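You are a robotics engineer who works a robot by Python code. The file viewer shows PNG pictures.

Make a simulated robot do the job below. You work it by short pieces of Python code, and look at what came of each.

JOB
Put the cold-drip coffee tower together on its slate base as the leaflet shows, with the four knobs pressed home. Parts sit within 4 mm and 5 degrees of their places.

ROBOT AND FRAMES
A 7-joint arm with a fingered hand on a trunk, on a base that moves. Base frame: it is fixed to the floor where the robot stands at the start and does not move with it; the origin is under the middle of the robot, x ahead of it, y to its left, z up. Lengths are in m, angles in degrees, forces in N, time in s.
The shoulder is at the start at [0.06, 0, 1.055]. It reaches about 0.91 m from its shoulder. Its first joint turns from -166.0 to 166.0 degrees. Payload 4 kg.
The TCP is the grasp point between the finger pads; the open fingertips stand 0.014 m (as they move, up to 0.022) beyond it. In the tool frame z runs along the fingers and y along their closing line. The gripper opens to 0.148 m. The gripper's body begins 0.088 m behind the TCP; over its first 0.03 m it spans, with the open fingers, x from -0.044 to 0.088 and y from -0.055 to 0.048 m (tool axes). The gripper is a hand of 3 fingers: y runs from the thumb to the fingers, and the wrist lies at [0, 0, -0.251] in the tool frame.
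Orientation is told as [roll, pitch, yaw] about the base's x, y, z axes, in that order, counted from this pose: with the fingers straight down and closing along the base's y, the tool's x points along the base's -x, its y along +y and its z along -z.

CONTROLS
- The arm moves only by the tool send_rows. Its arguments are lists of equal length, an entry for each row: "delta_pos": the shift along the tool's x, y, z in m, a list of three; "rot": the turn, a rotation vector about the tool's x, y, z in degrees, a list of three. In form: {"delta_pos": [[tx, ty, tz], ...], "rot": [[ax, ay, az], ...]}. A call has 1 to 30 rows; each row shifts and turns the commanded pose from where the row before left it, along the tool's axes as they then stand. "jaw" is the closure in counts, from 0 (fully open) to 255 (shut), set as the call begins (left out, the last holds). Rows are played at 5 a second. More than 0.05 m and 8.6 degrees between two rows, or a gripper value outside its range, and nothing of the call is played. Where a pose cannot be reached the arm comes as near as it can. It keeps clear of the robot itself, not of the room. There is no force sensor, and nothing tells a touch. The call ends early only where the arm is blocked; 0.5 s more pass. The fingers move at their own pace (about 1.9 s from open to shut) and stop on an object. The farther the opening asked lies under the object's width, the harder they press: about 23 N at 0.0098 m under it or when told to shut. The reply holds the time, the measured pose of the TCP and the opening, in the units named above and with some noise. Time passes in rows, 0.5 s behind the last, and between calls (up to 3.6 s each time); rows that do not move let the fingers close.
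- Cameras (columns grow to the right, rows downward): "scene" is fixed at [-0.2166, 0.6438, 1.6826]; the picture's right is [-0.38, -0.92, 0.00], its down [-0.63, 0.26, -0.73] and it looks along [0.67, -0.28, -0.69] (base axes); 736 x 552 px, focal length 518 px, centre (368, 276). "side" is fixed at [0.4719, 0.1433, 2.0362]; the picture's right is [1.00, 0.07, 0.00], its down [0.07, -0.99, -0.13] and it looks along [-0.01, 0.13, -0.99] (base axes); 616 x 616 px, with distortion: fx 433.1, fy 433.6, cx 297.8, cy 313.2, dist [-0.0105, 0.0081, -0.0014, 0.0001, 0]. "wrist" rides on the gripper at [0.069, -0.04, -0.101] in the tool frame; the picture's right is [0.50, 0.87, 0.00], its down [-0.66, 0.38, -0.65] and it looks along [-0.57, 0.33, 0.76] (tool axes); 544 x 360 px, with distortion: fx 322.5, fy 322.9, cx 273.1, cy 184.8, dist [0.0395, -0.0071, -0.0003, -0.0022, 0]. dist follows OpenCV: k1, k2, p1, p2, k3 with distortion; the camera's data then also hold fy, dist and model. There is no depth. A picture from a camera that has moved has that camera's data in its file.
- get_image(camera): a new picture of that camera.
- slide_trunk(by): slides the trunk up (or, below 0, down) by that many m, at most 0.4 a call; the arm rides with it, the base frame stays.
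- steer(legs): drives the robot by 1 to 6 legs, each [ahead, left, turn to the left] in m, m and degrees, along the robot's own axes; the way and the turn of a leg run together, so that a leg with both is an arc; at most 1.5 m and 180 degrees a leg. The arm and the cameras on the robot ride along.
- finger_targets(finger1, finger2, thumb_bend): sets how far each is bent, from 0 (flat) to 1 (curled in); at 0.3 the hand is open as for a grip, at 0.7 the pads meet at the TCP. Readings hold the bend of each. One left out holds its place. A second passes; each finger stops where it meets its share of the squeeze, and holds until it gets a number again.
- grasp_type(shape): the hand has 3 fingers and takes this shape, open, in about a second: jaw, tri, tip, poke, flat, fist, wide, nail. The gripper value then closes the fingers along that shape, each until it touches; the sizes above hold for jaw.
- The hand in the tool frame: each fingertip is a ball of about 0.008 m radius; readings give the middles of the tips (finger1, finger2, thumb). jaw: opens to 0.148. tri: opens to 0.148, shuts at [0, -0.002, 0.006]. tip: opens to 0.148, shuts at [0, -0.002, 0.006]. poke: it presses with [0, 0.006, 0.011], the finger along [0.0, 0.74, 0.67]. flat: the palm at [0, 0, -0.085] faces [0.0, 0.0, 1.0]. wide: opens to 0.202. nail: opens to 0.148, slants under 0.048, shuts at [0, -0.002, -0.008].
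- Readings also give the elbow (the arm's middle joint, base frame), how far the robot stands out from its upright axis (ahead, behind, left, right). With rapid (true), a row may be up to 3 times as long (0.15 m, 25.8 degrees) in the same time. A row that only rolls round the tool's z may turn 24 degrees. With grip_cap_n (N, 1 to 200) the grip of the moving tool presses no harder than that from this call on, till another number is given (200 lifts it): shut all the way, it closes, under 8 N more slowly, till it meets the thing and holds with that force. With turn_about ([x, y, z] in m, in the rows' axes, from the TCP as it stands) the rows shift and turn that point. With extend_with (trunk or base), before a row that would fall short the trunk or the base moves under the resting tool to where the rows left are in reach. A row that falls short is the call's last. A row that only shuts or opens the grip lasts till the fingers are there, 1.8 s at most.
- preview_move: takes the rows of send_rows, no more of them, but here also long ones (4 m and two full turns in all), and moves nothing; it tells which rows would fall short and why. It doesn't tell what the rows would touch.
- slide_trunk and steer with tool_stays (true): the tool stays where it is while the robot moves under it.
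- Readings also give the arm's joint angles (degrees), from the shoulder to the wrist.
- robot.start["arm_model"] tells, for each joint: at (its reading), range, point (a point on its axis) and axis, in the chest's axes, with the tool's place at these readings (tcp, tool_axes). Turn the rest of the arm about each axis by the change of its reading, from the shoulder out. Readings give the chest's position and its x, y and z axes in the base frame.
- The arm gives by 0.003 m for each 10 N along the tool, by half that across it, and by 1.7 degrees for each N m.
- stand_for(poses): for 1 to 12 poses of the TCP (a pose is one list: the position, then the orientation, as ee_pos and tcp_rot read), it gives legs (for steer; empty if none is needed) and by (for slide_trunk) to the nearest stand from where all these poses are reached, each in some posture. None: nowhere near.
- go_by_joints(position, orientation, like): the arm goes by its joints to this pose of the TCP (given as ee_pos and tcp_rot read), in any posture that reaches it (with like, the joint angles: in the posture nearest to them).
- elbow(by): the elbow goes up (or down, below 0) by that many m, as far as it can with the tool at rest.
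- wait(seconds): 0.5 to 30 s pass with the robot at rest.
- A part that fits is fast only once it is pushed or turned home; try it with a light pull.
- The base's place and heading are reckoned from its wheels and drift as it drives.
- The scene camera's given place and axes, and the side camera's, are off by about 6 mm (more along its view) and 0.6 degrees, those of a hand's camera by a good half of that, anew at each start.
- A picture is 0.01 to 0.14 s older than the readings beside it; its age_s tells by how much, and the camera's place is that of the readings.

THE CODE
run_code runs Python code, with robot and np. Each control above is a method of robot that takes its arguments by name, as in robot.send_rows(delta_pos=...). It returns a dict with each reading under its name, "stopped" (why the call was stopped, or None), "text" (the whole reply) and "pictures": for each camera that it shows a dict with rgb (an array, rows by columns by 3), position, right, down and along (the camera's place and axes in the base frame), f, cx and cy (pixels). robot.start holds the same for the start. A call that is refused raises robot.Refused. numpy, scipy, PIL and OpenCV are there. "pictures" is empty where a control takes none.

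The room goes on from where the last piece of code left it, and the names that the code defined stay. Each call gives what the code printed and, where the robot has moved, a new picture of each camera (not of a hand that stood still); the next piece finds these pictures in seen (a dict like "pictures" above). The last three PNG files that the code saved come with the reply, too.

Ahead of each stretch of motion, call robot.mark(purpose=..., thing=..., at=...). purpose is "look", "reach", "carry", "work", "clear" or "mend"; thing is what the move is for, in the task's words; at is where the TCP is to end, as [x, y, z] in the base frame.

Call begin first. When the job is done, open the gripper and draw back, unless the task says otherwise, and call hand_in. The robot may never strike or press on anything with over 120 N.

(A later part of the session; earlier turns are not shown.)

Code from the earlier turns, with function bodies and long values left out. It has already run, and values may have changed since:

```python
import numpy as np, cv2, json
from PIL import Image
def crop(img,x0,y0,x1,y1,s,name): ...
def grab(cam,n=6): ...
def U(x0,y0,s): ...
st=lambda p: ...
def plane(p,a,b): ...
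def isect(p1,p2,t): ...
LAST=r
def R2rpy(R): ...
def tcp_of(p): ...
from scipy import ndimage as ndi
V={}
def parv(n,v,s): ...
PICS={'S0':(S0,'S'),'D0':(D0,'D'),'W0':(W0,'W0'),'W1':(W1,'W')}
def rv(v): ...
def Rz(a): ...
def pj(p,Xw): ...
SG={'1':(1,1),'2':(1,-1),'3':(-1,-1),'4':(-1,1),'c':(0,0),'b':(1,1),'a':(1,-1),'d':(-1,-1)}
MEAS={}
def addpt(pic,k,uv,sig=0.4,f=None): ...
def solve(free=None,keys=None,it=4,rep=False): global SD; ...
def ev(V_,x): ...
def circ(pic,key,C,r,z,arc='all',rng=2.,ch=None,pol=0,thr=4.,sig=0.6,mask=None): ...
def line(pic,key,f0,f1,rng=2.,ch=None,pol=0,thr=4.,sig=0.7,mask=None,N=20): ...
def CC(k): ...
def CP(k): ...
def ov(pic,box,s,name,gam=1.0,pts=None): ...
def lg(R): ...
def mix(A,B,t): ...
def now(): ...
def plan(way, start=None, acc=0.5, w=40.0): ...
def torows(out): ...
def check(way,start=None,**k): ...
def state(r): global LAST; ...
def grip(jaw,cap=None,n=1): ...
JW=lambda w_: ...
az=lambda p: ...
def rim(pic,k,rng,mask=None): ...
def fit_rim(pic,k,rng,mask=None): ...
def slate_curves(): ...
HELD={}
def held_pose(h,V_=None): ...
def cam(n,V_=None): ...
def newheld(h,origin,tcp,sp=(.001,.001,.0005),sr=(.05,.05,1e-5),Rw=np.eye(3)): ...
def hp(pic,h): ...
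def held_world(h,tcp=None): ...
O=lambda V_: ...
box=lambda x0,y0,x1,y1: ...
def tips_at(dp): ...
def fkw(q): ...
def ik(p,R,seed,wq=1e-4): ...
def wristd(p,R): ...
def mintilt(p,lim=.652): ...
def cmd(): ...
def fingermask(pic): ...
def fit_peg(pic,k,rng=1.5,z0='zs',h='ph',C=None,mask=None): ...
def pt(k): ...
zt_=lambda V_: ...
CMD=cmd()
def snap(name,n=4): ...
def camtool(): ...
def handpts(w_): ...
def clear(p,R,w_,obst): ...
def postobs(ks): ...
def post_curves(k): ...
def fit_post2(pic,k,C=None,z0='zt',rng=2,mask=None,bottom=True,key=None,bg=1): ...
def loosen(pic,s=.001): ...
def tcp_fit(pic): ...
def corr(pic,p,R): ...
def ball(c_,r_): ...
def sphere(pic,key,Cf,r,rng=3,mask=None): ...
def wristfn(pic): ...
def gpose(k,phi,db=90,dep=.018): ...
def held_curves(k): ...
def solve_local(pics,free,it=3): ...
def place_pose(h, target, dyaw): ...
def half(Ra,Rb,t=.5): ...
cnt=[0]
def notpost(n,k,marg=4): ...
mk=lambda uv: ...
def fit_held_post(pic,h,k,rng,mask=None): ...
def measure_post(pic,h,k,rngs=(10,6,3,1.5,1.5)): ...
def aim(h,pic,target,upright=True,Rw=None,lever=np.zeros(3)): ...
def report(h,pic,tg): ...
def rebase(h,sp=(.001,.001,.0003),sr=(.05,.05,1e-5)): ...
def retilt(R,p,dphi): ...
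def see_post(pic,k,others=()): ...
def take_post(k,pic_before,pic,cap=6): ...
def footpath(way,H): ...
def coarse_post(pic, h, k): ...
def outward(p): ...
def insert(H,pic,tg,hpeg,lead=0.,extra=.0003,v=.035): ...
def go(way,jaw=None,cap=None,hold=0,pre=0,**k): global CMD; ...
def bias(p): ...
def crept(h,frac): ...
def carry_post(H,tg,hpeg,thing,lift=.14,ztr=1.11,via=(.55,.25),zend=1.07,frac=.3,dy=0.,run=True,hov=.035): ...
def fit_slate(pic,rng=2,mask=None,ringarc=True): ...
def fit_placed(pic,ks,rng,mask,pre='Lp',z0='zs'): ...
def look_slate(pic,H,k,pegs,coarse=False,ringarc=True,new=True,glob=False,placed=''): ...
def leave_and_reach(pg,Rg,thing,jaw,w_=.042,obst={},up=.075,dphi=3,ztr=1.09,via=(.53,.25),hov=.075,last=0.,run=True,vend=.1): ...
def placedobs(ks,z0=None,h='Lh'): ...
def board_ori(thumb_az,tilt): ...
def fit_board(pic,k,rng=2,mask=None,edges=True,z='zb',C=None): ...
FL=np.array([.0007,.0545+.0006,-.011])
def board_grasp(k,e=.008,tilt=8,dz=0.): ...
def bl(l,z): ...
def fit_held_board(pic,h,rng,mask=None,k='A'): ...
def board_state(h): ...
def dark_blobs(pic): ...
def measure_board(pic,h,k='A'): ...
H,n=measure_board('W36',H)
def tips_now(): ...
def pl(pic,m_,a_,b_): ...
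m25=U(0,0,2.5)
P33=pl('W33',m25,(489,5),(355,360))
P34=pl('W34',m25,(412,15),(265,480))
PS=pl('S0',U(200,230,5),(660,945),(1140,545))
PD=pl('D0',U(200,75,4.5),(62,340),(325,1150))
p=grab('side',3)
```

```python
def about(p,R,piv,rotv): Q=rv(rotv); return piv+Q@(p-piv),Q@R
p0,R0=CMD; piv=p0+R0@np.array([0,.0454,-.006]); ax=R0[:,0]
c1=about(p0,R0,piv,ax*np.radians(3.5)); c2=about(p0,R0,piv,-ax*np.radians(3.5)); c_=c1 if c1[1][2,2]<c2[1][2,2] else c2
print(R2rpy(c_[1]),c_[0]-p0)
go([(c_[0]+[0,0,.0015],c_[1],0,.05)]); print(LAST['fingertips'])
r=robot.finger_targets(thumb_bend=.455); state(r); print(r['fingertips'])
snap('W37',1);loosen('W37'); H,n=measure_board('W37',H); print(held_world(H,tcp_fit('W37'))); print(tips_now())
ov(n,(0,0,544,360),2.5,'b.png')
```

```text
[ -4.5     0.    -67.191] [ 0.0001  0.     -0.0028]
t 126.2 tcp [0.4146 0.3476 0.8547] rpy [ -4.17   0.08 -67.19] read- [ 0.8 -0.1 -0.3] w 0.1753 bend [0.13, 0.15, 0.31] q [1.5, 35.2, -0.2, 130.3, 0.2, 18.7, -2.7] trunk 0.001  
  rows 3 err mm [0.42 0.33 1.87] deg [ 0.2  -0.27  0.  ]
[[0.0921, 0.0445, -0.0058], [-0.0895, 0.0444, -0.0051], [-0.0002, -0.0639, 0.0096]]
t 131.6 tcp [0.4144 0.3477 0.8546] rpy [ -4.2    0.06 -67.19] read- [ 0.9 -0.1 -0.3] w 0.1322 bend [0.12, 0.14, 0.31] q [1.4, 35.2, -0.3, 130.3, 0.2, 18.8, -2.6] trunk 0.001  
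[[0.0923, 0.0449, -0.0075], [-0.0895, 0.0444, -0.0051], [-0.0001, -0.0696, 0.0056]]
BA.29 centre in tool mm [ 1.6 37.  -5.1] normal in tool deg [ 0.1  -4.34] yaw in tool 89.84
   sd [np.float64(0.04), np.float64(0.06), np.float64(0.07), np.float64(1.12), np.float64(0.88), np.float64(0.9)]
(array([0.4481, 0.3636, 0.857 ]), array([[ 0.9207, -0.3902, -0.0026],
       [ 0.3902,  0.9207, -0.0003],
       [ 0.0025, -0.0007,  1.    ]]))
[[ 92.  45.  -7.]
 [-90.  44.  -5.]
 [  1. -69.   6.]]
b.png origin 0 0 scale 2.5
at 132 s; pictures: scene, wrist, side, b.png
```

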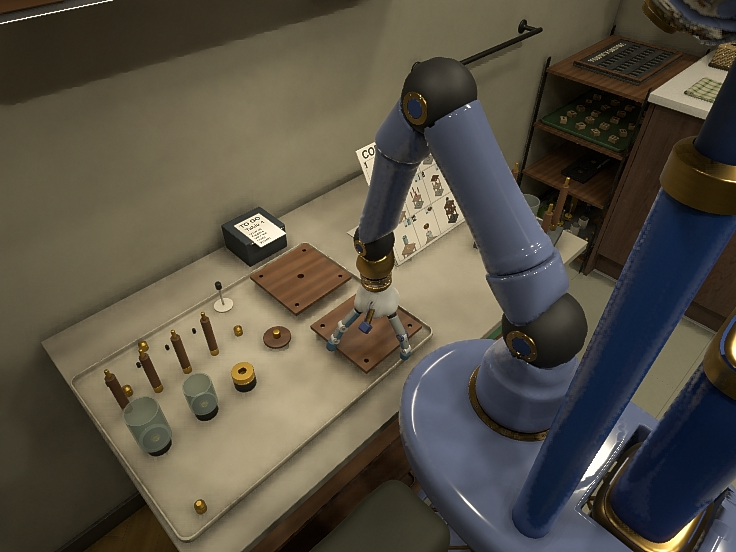

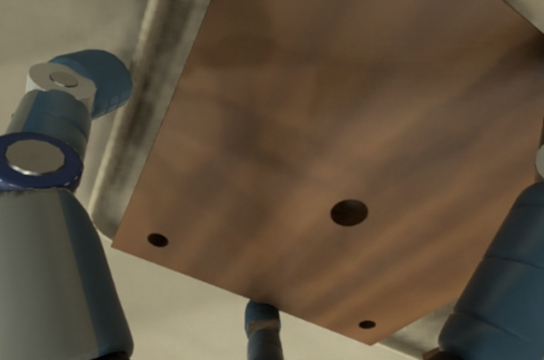

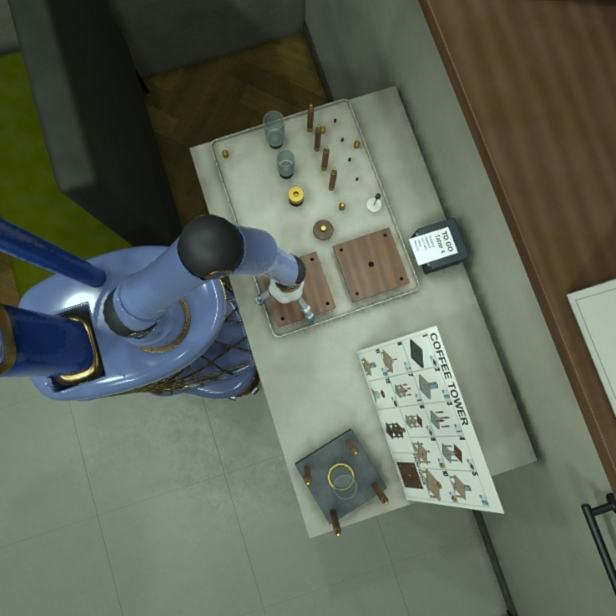

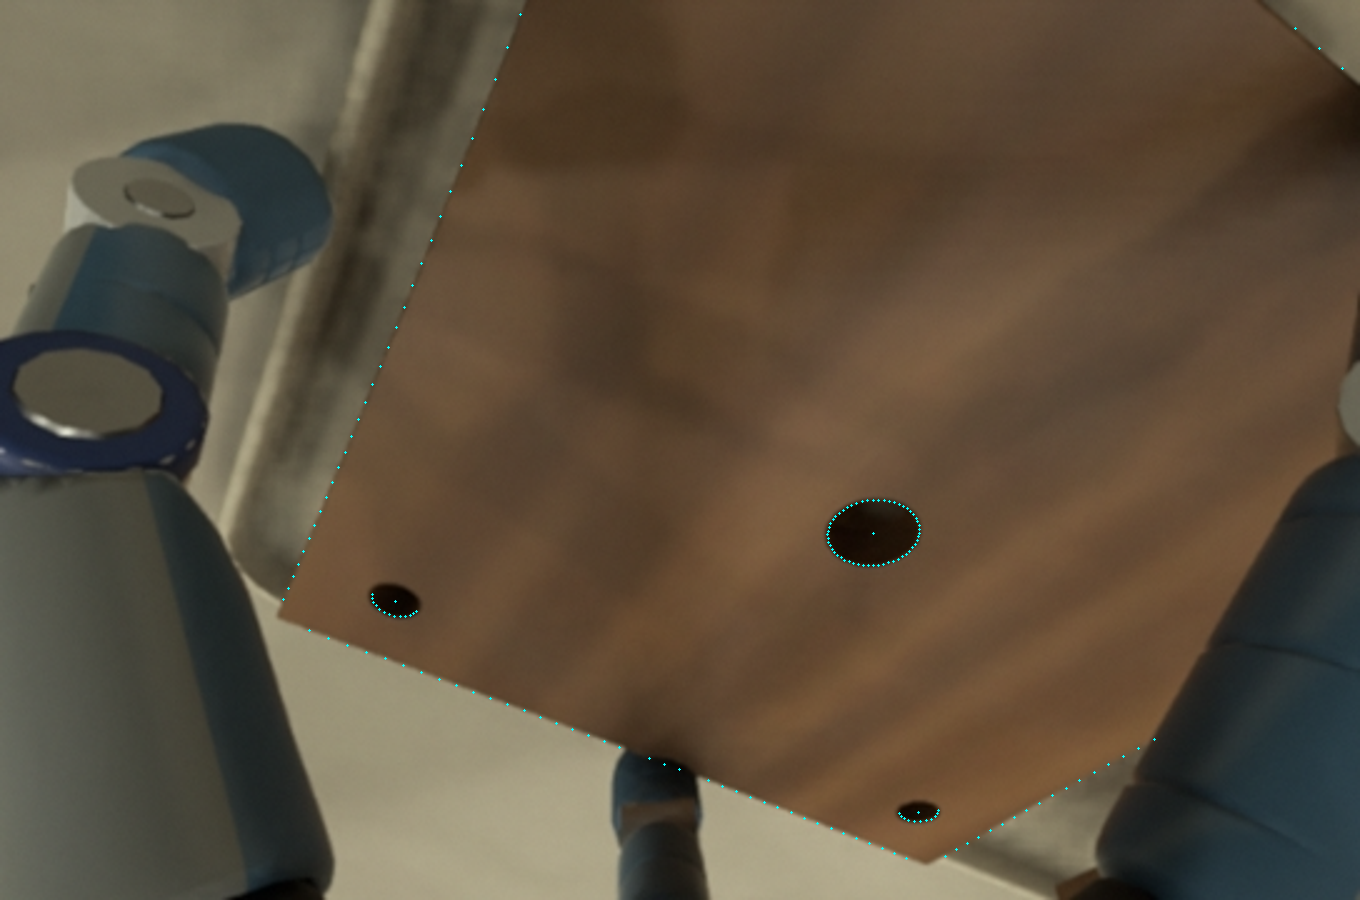

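```python
r=robot.finger_targets(thumb_bend=.52); state(r); print(r['fingertips'])
snap('W38',1);loosen('W38'); H,n=measure_board('W38',H); print(tips_now())
ov(n,(0,0,544,360),2.5,'b.png')
```

```text
t 132.6 tcp [0.4143 0.3476 0.8546] rpy [ -4.22   0.05 -67.15] read- [ 0.9 -0.2 -0.3] w 0.121 bend [0.12, 0.15, 0.34] q [1.4, 35.2, -0.3, 130.3, 0.2, 18.8, -2.7] trunk 0.001  
[[0.0923, 0.0449, -0.0075], [-0.0895, 0.0444, -0.0051], [0.0005, -0.0537, 0.0083]]
BA.30 centre in tool mm [ 1.6 37.1 -5.1] normal in tool deg [ 0.08 -4.36] yaw in tool 89.88
   sd [np.float64(0.04), np.float64(0.06), np.float64(0.07), np.float64(1.13), np.float64(0.88), np.float64(0.92)]
[[ 92.  45.  -7.]
 [-90.  44.  -5.]
 [ -0. -54.   8.]]
b.png origin 0 0 scale 2.5
at 133 s; pictures: scene, wrist, side, b.png
```

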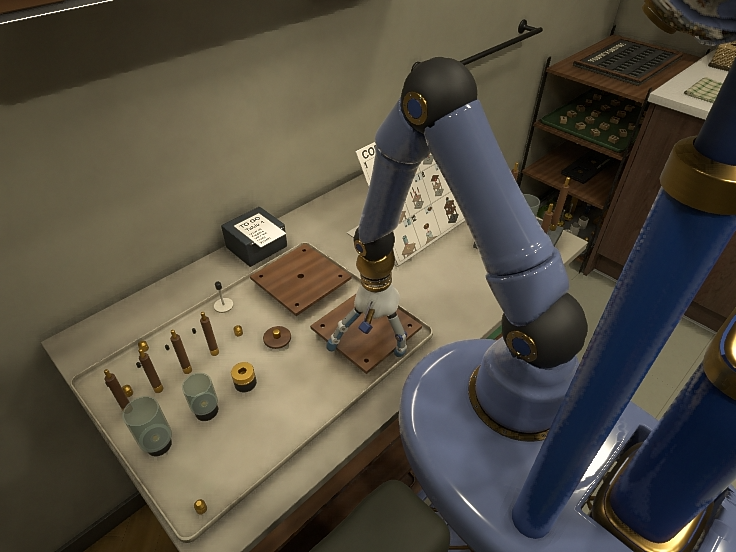

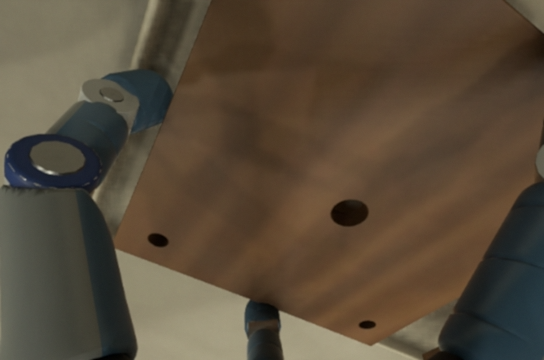

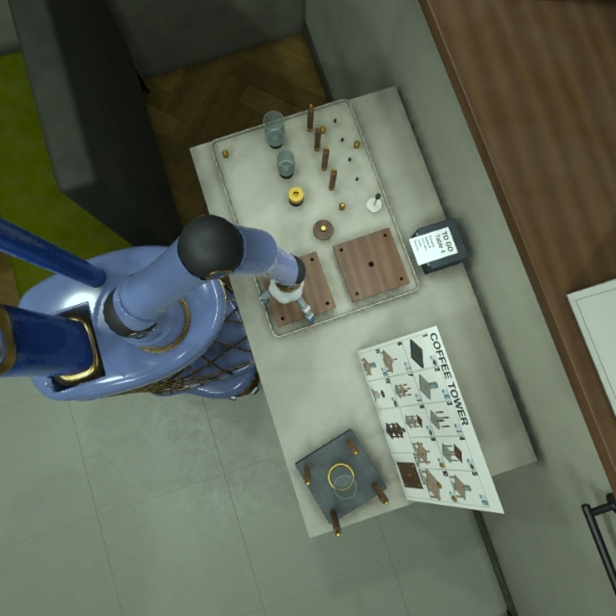

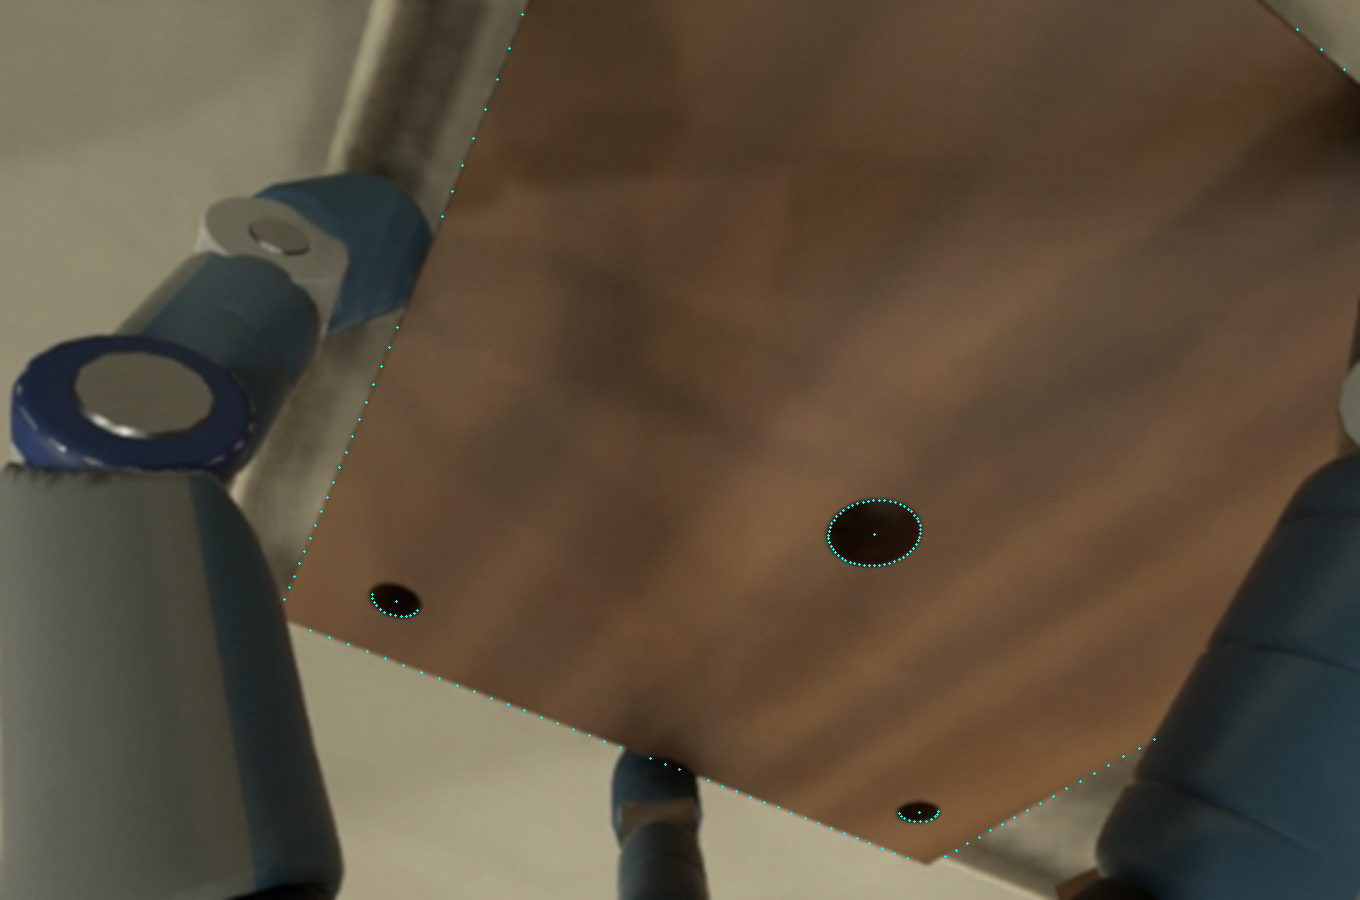

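```python
import inspect
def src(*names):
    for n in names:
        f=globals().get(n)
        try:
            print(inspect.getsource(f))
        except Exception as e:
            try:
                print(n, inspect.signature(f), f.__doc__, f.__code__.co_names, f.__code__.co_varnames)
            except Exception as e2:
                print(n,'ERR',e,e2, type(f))
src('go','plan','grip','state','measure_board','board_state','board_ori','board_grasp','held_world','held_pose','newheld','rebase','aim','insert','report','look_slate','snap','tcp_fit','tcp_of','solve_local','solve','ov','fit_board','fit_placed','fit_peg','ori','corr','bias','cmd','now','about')
```

```text
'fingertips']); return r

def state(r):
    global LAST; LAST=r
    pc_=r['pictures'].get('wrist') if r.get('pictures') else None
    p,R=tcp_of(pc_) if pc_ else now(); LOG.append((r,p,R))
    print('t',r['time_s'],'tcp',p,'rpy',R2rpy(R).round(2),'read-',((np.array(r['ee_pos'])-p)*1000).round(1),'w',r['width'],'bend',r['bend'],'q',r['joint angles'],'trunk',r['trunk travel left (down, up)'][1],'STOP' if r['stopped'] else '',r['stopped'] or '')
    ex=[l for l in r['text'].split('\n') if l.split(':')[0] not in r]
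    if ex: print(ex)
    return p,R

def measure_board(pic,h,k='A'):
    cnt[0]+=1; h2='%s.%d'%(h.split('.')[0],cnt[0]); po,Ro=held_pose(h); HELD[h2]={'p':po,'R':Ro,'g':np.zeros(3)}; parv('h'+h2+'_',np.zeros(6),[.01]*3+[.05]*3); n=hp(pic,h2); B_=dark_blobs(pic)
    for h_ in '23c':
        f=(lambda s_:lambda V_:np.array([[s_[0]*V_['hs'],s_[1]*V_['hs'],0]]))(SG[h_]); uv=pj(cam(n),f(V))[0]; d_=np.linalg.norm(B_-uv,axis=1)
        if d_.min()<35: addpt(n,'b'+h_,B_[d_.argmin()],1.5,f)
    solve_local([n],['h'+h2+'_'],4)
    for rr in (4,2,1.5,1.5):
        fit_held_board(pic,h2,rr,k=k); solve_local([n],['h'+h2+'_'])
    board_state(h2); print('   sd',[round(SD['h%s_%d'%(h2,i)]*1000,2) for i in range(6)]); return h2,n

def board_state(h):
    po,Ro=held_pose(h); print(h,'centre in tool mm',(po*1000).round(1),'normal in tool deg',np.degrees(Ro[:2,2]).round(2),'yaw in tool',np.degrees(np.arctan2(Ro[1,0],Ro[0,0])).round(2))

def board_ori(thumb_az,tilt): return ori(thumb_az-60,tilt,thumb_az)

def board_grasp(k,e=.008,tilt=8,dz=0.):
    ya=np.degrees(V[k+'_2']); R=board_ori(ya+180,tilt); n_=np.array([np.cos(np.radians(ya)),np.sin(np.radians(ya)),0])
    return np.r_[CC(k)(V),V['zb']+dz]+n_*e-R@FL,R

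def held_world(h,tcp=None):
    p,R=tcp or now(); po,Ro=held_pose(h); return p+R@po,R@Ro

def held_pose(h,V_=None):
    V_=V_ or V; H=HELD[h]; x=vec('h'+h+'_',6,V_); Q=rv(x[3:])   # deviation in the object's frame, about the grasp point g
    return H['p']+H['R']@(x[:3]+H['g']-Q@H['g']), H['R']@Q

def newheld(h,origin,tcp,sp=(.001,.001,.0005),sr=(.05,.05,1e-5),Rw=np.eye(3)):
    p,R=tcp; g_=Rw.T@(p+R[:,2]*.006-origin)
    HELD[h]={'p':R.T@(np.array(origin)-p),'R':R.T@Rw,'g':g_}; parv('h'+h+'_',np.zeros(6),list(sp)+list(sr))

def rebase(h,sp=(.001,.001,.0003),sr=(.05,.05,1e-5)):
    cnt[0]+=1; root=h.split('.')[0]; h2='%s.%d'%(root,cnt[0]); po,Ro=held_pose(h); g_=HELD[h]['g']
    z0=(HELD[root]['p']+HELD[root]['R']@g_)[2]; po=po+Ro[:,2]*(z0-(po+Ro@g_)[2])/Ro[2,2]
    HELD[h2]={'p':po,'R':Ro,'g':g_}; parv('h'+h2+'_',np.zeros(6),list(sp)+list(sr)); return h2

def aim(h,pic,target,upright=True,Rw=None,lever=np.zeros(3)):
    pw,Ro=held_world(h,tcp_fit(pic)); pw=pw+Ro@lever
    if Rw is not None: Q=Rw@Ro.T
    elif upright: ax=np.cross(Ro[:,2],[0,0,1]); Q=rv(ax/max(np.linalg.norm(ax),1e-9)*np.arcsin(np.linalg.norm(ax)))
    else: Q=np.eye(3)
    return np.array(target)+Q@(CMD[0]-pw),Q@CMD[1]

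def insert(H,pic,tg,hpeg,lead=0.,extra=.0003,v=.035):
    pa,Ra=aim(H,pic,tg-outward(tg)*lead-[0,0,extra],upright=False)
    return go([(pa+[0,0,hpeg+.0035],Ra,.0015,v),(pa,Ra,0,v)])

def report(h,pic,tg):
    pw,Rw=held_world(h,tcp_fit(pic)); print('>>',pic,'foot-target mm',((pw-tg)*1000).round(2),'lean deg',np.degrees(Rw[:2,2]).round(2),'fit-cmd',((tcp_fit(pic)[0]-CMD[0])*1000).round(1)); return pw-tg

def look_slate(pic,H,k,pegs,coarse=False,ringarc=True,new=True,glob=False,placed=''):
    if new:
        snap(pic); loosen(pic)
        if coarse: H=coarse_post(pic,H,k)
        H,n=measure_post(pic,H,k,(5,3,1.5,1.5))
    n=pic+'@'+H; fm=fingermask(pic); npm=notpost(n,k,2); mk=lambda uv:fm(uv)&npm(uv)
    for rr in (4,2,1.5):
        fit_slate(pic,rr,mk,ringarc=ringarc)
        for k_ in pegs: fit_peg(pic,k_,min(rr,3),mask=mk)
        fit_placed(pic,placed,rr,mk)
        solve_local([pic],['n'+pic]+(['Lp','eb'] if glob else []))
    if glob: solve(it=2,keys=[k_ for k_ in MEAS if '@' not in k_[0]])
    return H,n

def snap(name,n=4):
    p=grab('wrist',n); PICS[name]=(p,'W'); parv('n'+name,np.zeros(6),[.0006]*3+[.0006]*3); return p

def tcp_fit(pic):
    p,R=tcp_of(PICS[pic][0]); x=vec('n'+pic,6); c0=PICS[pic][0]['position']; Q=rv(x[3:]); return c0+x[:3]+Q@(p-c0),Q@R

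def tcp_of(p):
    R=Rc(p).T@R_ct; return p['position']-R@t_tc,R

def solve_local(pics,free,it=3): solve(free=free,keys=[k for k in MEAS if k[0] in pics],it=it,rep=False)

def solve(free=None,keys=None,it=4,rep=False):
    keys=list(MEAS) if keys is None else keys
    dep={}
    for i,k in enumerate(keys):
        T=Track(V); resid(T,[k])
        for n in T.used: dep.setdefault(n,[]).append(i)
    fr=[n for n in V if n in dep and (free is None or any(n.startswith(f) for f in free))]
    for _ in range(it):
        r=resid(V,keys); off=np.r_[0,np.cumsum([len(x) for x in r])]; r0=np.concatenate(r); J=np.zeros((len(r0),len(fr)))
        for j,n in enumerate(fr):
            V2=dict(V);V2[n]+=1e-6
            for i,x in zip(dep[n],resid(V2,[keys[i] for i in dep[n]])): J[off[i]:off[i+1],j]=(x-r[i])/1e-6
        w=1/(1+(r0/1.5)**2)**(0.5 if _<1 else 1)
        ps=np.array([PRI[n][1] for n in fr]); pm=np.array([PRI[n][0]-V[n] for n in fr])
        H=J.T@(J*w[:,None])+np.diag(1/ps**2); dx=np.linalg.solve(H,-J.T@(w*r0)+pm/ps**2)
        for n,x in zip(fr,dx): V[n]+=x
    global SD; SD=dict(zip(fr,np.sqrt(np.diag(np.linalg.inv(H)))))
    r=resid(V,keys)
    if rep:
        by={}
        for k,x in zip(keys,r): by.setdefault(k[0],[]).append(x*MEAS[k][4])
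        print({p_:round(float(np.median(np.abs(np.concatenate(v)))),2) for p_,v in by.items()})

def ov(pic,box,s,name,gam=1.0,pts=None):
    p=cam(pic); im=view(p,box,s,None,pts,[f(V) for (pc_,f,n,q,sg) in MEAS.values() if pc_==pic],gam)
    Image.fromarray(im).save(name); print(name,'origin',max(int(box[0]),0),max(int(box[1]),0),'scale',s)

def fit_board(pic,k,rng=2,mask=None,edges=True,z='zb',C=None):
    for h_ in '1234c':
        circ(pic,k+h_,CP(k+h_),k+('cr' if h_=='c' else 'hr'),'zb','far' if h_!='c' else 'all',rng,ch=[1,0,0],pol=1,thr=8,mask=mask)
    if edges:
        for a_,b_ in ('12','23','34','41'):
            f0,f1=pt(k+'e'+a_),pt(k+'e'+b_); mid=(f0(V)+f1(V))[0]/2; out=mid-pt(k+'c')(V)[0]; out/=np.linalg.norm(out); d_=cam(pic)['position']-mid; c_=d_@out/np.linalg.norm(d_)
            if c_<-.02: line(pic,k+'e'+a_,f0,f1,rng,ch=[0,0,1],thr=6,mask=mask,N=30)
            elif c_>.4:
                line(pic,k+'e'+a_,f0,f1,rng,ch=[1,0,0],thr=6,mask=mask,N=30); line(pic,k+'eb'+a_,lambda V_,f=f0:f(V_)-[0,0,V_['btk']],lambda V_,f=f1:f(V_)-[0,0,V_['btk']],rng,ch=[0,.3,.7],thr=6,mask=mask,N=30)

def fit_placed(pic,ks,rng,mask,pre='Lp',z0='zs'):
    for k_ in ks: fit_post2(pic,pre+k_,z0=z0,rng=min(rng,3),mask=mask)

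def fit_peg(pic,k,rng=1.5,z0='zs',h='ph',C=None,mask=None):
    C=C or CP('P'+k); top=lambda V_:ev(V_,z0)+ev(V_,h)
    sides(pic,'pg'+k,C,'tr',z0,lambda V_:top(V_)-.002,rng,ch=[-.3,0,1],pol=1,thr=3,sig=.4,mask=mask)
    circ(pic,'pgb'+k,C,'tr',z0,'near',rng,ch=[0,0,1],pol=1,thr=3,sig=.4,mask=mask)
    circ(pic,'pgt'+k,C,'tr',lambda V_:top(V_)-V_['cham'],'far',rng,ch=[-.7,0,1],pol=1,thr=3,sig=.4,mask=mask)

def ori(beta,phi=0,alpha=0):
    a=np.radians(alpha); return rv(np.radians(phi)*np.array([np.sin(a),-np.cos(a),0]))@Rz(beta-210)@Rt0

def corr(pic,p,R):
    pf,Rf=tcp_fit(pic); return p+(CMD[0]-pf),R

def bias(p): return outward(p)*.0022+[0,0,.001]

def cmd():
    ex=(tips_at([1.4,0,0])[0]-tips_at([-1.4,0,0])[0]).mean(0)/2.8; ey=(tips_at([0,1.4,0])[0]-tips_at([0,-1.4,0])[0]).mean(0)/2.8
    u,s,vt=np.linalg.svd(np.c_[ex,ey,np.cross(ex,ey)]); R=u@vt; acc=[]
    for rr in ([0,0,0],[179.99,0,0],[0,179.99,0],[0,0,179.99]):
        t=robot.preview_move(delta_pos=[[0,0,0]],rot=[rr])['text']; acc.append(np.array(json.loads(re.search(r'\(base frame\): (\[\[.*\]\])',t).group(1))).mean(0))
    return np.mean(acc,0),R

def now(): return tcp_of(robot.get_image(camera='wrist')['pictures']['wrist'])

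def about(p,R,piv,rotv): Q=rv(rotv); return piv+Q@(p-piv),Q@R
at 133 s; pictures: none, as the robot has not moved
```

```python
for c_ in ('scene','side','wrist'):
    g_=grab(c_,2); Image.fromarray(np.clip(g_['rgb'],0,255).astype(np.uint8)).resize((int(g_['rgb'].shape[1]*1.6),int(g_['rgb'].shape[0]*1.6)),Image.LANCZOS).save(c_+'_now.png')
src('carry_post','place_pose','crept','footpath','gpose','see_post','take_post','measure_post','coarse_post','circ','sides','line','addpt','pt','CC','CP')
```

```text
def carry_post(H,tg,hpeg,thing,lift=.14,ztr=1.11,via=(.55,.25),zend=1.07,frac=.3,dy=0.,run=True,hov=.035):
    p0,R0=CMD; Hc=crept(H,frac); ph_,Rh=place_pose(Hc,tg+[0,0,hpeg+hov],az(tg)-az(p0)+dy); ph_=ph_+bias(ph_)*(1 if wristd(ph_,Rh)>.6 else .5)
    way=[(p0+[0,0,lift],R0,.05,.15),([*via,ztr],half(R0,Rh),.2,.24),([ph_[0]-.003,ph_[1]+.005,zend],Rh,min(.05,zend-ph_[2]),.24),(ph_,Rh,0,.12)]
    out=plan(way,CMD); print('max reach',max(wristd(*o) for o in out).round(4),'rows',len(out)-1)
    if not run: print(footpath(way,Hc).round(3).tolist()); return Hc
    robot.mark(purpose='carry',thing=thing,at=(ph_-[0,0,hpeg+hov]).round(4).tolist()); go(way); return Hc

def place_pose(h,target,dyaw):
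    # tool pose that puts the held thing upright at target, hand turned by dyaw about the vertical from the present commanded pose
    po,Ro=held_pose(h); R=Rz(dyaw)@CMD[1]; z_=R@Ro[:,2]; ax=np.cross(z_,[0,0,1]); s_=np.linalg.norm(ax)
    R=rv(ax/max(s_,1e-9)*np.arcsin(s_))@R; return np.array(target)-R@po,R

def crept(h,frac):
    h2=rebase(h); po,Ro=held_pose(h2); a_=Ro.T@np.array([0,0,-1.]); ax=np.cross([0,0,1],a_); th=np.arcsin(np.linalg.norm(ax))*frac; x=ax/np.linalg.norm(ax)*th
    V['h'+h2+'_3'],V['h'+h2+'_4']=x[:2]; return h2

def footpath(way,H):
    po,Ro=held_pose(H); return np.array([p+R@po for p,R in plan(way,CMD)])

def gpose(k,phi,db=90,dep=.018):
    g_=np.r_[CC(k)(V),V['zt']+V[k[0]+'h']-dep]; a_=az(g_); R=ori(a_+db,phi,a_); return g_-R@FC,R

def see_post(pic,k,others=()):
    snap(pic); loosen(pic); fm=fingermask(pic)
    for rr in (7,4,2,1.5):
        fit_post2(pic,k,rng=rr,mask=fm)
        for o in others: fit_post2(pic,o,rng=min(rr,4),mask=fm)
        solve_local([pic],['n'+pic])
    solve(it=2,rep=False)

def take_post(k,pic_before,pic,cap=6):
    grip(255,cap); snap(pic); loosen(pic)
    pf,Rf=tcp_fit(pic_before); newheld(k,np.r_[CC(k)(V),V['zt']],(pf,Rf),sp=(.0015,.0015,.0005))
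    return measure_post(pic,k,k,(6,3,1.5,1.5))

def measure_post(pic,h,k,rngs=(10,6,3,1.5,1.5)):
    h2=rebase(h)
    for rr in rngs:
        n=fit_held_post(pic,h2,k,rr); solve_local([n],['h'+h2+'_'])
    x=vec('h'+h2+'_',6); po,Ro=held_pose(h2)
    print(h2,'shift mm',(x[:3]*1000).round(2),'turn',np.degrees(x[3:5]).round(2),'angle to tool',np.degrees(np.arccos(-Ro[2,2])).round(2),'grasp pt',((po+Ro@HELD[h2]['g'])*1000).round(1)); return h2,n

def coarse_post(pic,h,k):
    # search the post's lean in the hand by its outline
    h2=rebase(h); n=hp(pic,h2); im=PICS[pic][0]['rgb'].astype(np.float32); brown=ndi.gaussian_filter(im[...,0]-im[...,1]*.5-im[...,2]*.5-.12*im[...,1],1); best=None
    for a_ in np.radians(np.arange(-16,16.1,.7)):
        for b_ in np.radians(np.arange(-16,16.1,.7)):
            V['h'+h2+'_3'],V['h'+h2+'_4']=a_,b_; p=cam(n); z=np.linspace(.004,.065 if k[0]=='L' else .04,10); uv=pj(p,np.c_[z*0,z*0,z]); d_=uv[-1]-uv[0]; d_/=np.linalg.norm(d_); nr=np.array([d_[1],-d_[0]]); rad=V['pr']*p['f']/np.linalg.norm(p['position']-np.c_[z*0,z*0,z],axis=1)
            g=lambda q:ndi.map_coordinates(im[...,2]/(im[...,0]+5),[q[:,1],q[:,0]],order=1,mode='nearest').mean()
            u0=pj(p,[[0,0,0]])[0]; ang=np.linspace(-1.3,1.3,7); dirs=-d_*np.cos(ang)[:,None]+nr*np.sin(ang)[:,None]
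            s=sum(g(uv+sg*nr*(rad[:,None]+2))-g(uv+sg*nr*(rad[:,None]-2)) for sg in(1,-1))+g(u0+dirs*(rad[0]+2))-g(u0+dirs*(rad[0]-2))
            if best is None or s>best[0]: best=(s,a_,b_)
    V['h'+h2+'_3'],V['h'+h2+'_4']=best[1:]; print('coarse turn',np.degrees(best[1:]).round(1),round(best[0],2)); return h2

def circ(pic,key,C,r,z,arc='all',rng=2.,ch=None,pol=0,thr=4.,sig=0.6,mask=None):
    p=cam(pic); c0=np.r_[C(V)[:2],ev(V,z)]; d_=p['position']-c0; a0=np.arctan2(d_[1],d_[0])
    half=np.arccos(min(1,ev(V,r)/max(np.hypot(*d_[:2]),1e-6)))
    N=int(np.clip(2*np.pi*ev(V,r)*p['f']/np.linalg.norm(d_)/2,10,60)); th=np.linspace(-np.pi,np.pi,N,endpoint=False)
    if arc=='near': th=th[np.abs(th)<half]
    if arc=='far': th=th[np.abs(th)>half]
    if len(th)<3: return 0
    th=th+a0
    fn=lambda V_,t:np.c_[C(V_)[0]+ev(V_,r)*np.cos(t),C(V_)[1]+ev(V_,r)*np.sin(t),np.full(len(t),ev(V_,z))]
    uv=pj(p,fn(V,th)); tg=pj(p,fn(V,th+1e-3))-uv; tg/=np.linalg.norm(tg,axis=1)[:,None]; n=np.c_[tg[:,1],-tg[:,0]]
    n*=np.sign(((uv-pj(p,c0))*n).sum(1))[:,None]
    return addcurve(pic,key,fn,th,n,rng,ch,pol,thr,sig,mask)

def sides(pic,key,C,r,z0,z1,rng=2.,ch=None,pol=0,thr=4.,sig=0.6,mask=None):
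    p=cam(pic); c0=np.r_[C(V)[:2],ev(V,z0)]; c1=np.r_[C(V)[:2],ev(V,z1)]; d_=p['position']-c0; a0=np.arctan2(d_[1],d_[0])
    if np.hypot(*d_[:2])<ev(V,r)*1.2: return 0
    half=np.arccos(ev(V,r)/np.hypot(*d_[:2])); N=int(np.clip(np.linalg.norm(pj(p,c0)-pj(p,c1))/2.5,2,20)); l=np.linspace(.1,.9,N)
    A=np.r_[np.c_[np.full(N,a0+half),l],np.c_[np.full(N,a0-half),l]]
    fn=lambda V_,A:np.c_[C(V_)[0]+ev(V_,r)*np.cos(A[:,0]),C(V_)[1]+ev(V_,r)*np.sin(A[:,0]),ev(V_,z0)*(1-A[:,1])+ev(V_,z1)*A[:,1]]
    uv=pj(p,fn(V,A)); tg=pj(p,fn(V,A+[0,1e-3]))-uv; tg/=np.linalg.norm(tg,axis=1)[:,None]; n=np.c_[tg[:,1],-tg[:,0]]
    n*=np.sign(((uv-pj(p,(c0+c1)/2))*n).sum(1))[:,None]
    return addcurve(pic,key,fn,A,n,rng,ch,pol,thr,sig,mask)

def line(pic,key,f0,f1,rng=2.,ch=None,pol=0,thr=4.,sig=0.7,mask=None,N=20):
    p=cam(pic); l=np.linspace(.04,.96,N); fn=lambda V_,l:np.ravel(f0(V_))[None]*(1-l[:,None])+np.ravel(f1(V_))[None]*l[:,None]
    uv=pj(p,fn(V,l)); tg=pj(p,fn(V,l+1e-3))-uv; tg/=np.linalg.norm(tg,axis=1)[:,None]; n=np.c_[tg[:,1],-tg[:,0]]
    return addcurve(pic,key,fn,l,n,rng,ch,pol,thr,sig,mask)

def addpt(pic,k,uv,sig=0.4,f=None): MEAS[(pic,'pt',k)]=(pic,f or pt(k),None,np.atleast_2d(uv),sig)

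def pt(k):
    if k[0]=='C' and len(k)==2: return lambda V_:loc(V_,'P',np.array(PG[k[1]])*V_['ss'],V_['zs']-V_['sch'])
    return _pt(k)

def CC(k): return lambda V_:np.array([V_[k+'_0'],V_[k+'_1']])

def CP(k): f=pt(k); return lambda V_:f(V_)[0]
at 133 s; pictures: scene_now.png, side_now.png, wrist_now.png
```

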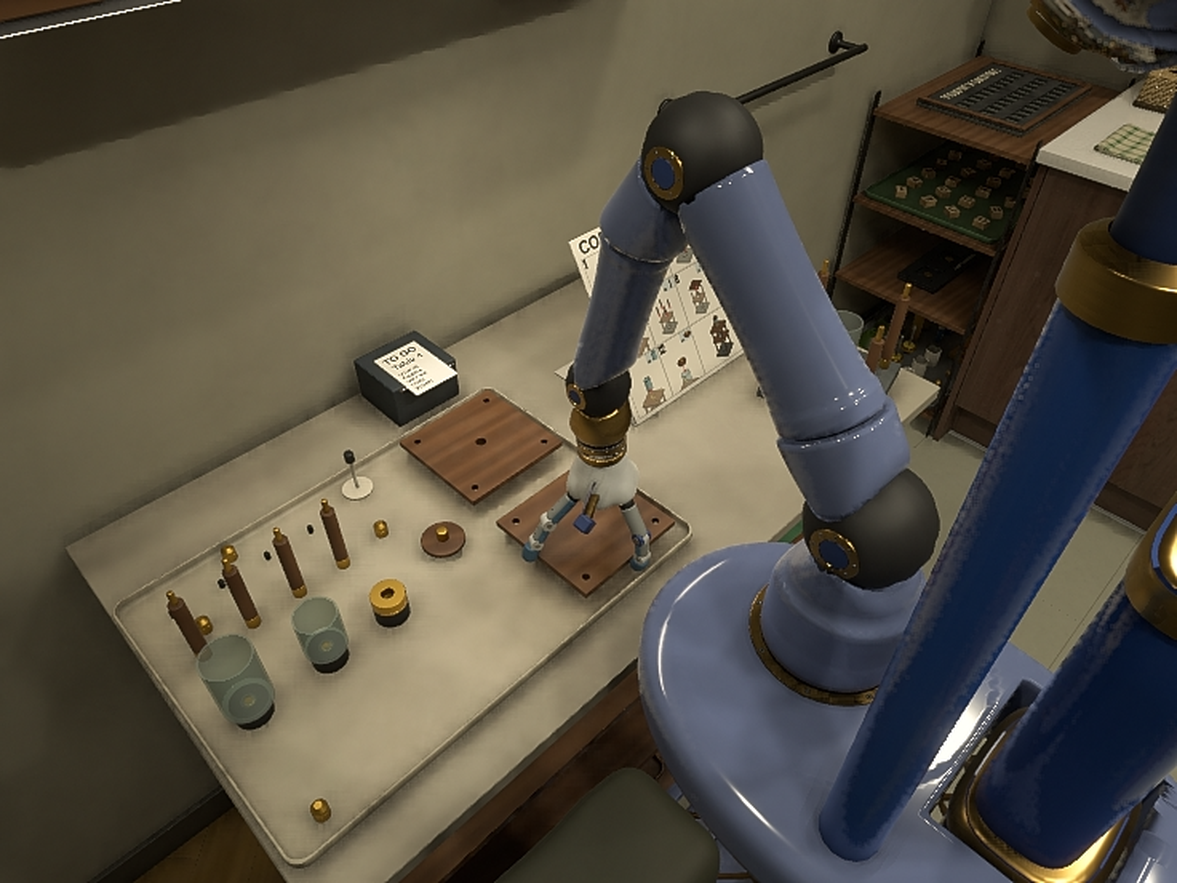

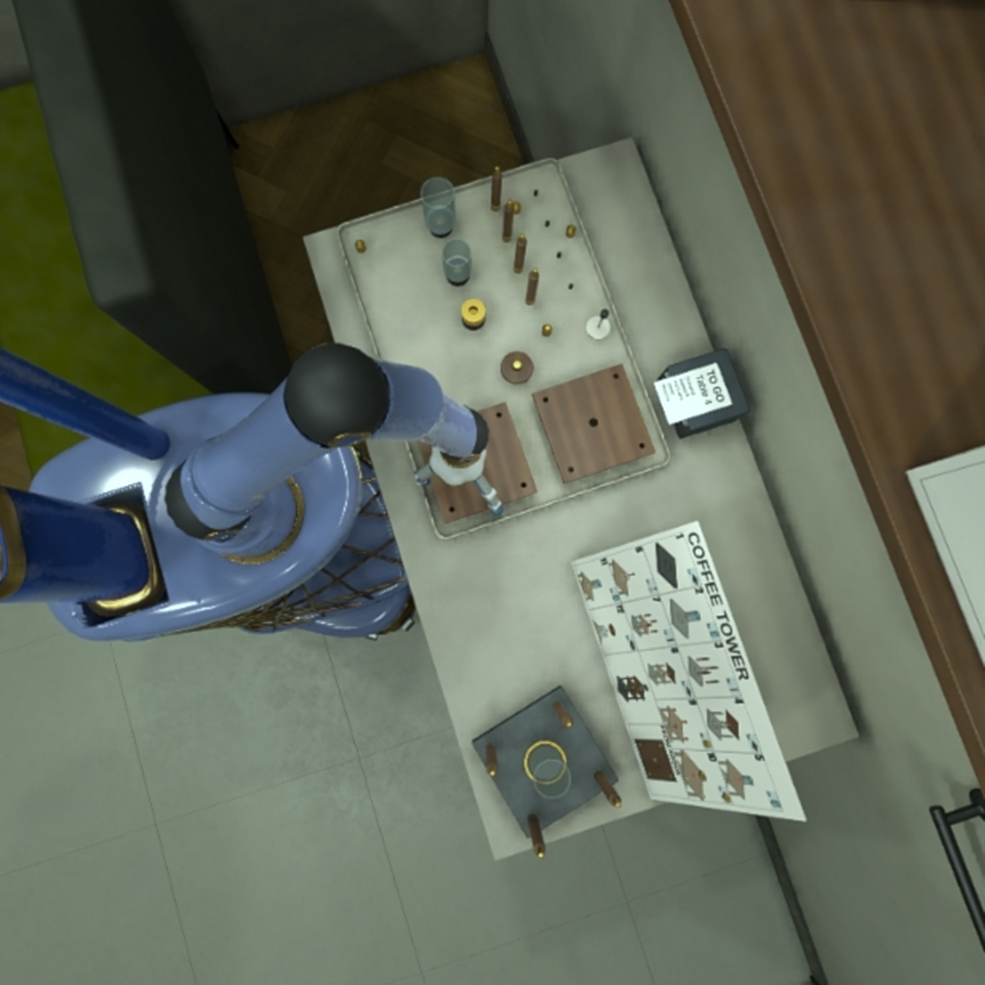

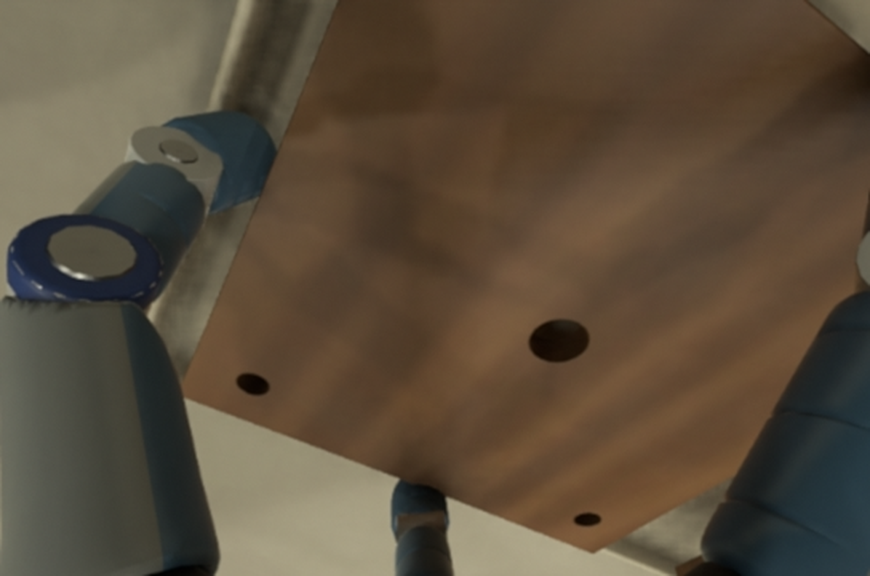

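```python
robot.mark(purpose='carry',thing='lower board',at=[0.59,-0.10,0.985])
p0,R0=CMD
r=go([(p0+[0,0,.018],R0,0,.05)])
print(r['fingertips'])
snap('W39'); loosen('W39'); H,n=measure_board('W39',H)
print(held_world(H))
ov(n,(0,0,544,360),2,'o.png')
```

```text
t 133.6 tcp [0.4141 0.3459 0.8701] rpy [ -4.54   0.18 -67.22] read- [-0.7  1.2  0.3] w 0.1045 bend [0.26, 0.28, 0.37] q [1.5, 32.3, -0.3, 130.6, 0.2, 21.7, -2.7] trunk 0.001  
  rows 3 err mm [-0.09 -1.39 -0.75] deg [ 0.15  0.11 -0.03]
[[0.0773, 0.0418, 0.0019], [-0.0747, 0.0402, 0.0026], [-0.0003, -0.0501, 0.0077]]
BA.31 centre in tool mm [14.2 40.1 10.5] normal in tool deg [ 2.56 -1.95] yaw in tool 90.02
   sd [np.float64(0.12), np.float64(0.1), np.float64(0.2), np.float64(2.55), np.float64(1.57), np.float64(1.94)]
(array([0.4447, 0.3741, 0.8565]), array([[ 0.9211, -0.3884,  0.0255],
       [ 0.3866,  0.9205,  0.0558],
       [-0.0452, -0.0415,  0.9981]]))
o.png origin 0 0 scale 2
at 134 s; pictures: scene, wrist, side, o.png
```

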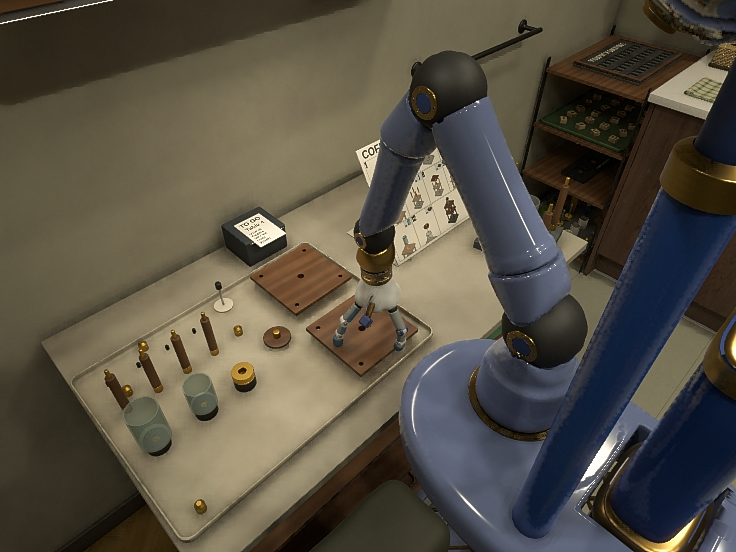

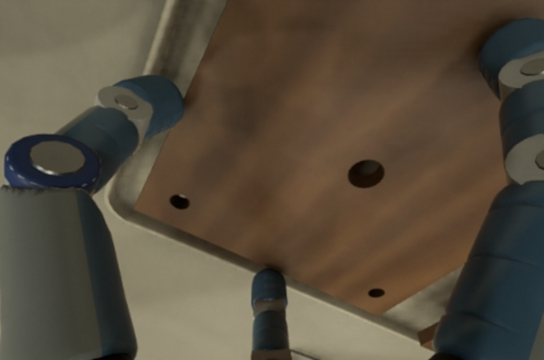

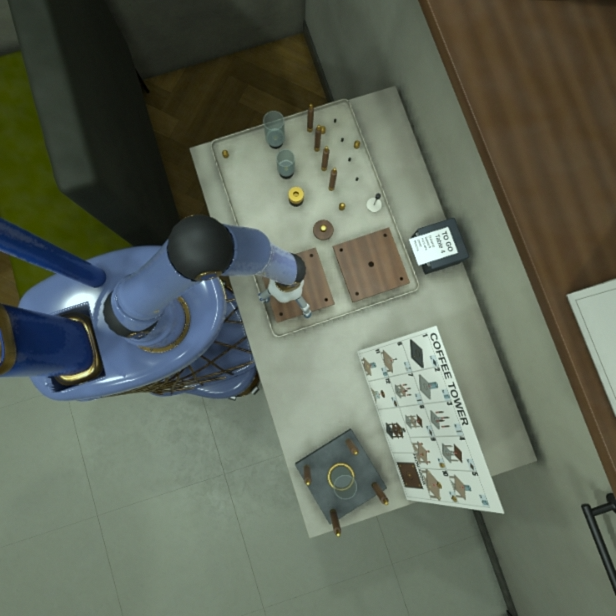

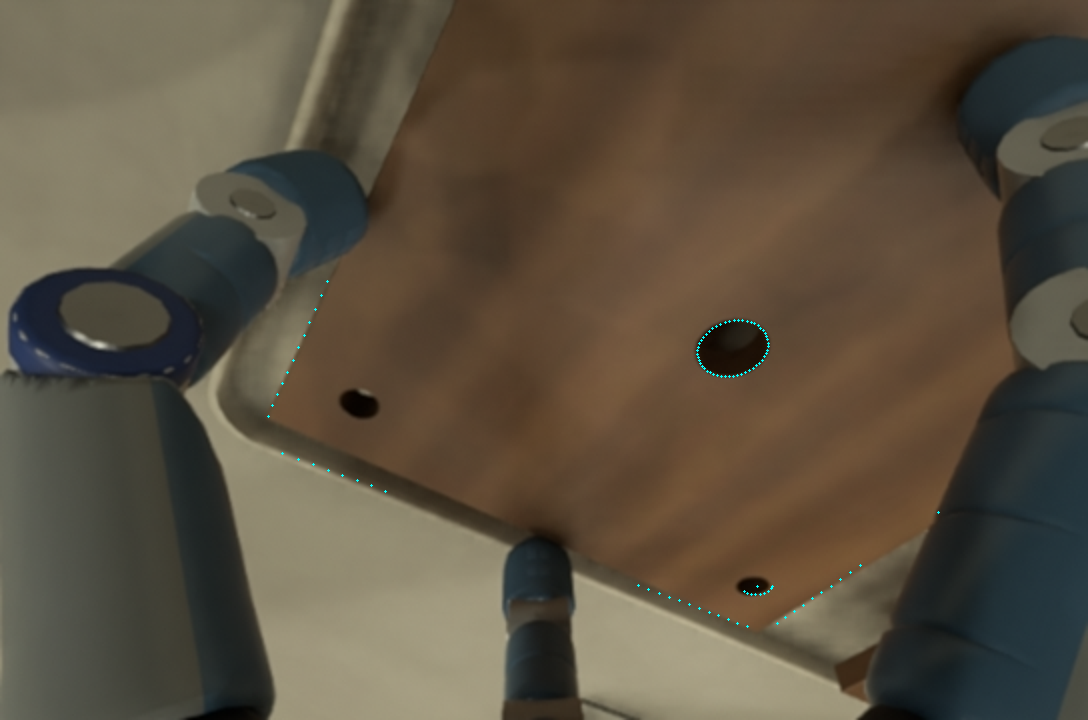

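```python
for k_ in [k for k in MEAS if k[0].startswith('W39@')]: del MEAS[k_]
print(FL, [ (k,round(V[k],4)) for k in V if k.startswith('A') or k.startswith('B') or k.startswith('T')])
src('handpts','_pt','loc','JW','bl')
pf,Rf=tcp_of(PICS['W39'][0]); ya=np.radians(22.9)
Rw=held_world('BA.30',(np.array([0.4143,0.3476,0.8546]),CMD[1]))[1]; print(Rw)
HELD['BA.40']={'p':Rf.T@(np.array([0.4435,0.374,0.857])-pf),'R':Rf.T@Rw,'g':np.zeros(3)}; parv('hBA.40_',np.zeros(6),[.01]*3+[.05]*3)
H,n=measure_board('W39','BA.40'); print(held_world(H)); ov(n,(0,0,544,360),2,'o.png')
s_=grab('scene',6); Image.fromarray(s_['rgb'][250:400,280:450]).resize((170*6,150*6),Image.LANCZOS).save('s.png')
s_=grab('side',6); Image.fromarray(s_['rgb'][220:350,240:370]).resize((130*7,130*7),Image.LANCZOS).save('d.png')
```

```text
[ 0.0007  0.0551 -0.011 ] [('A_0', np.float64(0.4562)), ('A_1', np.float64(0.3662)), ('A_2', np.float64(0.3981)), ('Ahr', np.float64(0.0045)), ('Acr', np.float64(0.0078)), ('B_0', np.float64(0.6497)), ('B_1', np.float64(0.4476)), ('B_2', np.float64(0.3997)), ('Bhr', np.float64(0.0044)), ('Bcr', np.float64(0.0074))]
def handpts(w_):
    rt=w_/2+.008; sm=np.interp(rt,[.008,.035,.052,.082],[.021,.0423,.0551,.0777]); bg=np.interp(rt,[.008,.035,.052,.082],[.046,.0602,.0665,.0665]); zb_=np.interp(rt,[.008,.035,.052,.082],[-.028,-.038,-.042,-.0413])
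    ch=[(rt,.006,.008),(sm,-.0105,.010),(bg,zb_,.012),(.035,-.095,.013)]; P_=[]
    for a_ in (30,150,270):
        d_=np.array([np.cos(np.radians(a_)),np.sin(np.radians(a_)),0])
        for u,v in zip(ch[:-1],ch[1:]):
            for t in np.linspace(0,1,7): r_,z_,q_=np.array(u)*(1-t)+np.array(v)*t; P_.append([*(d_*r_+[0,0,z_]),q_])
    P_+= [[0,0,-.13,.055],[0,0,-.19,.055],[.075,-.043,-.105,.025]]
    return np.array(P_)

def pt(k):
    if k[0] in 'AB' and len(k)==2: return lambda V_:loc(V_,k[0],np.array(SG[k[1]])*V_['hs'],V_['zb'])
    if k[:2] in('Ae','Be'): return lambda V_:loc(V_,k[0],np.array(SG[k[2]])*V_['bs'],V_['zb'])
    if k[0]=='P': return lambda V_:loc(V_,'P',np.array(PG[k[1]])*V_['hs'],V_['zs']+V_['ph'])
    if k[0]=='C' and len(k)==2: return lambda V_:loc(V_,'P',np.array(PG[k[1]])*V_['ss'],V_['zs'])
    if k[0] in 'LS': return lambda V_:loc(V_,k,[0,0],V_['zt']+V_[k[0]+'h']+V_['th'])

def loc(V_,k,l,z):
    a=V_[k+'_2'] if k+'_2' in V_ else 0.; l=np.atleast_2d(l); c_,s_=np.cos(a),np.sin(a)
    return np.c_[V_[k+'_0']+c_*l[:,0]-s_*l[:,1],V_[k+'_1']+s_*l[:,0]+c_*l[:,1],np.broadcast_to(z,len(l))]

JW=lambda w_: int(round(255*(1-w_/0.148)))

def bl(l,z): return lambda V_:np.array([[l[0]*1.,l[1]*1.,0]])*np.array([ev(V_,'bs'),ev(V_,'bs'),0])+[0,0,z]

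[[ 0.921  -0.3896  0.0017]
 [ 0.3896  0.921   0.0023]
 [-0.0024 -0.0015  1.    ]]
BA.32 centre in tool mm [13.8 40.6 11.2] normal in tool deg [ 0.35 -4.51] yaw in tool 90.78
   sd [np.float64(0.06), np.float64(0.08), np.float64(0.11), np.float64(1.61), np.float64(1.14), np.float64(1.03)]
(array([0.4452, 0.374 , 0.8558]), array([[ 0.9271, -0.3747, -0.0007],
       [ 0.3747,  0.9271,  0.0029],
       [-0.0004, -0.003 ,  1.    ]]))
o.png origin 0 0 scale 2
at 134 s; pictures: o.png, s.png, d.png
```

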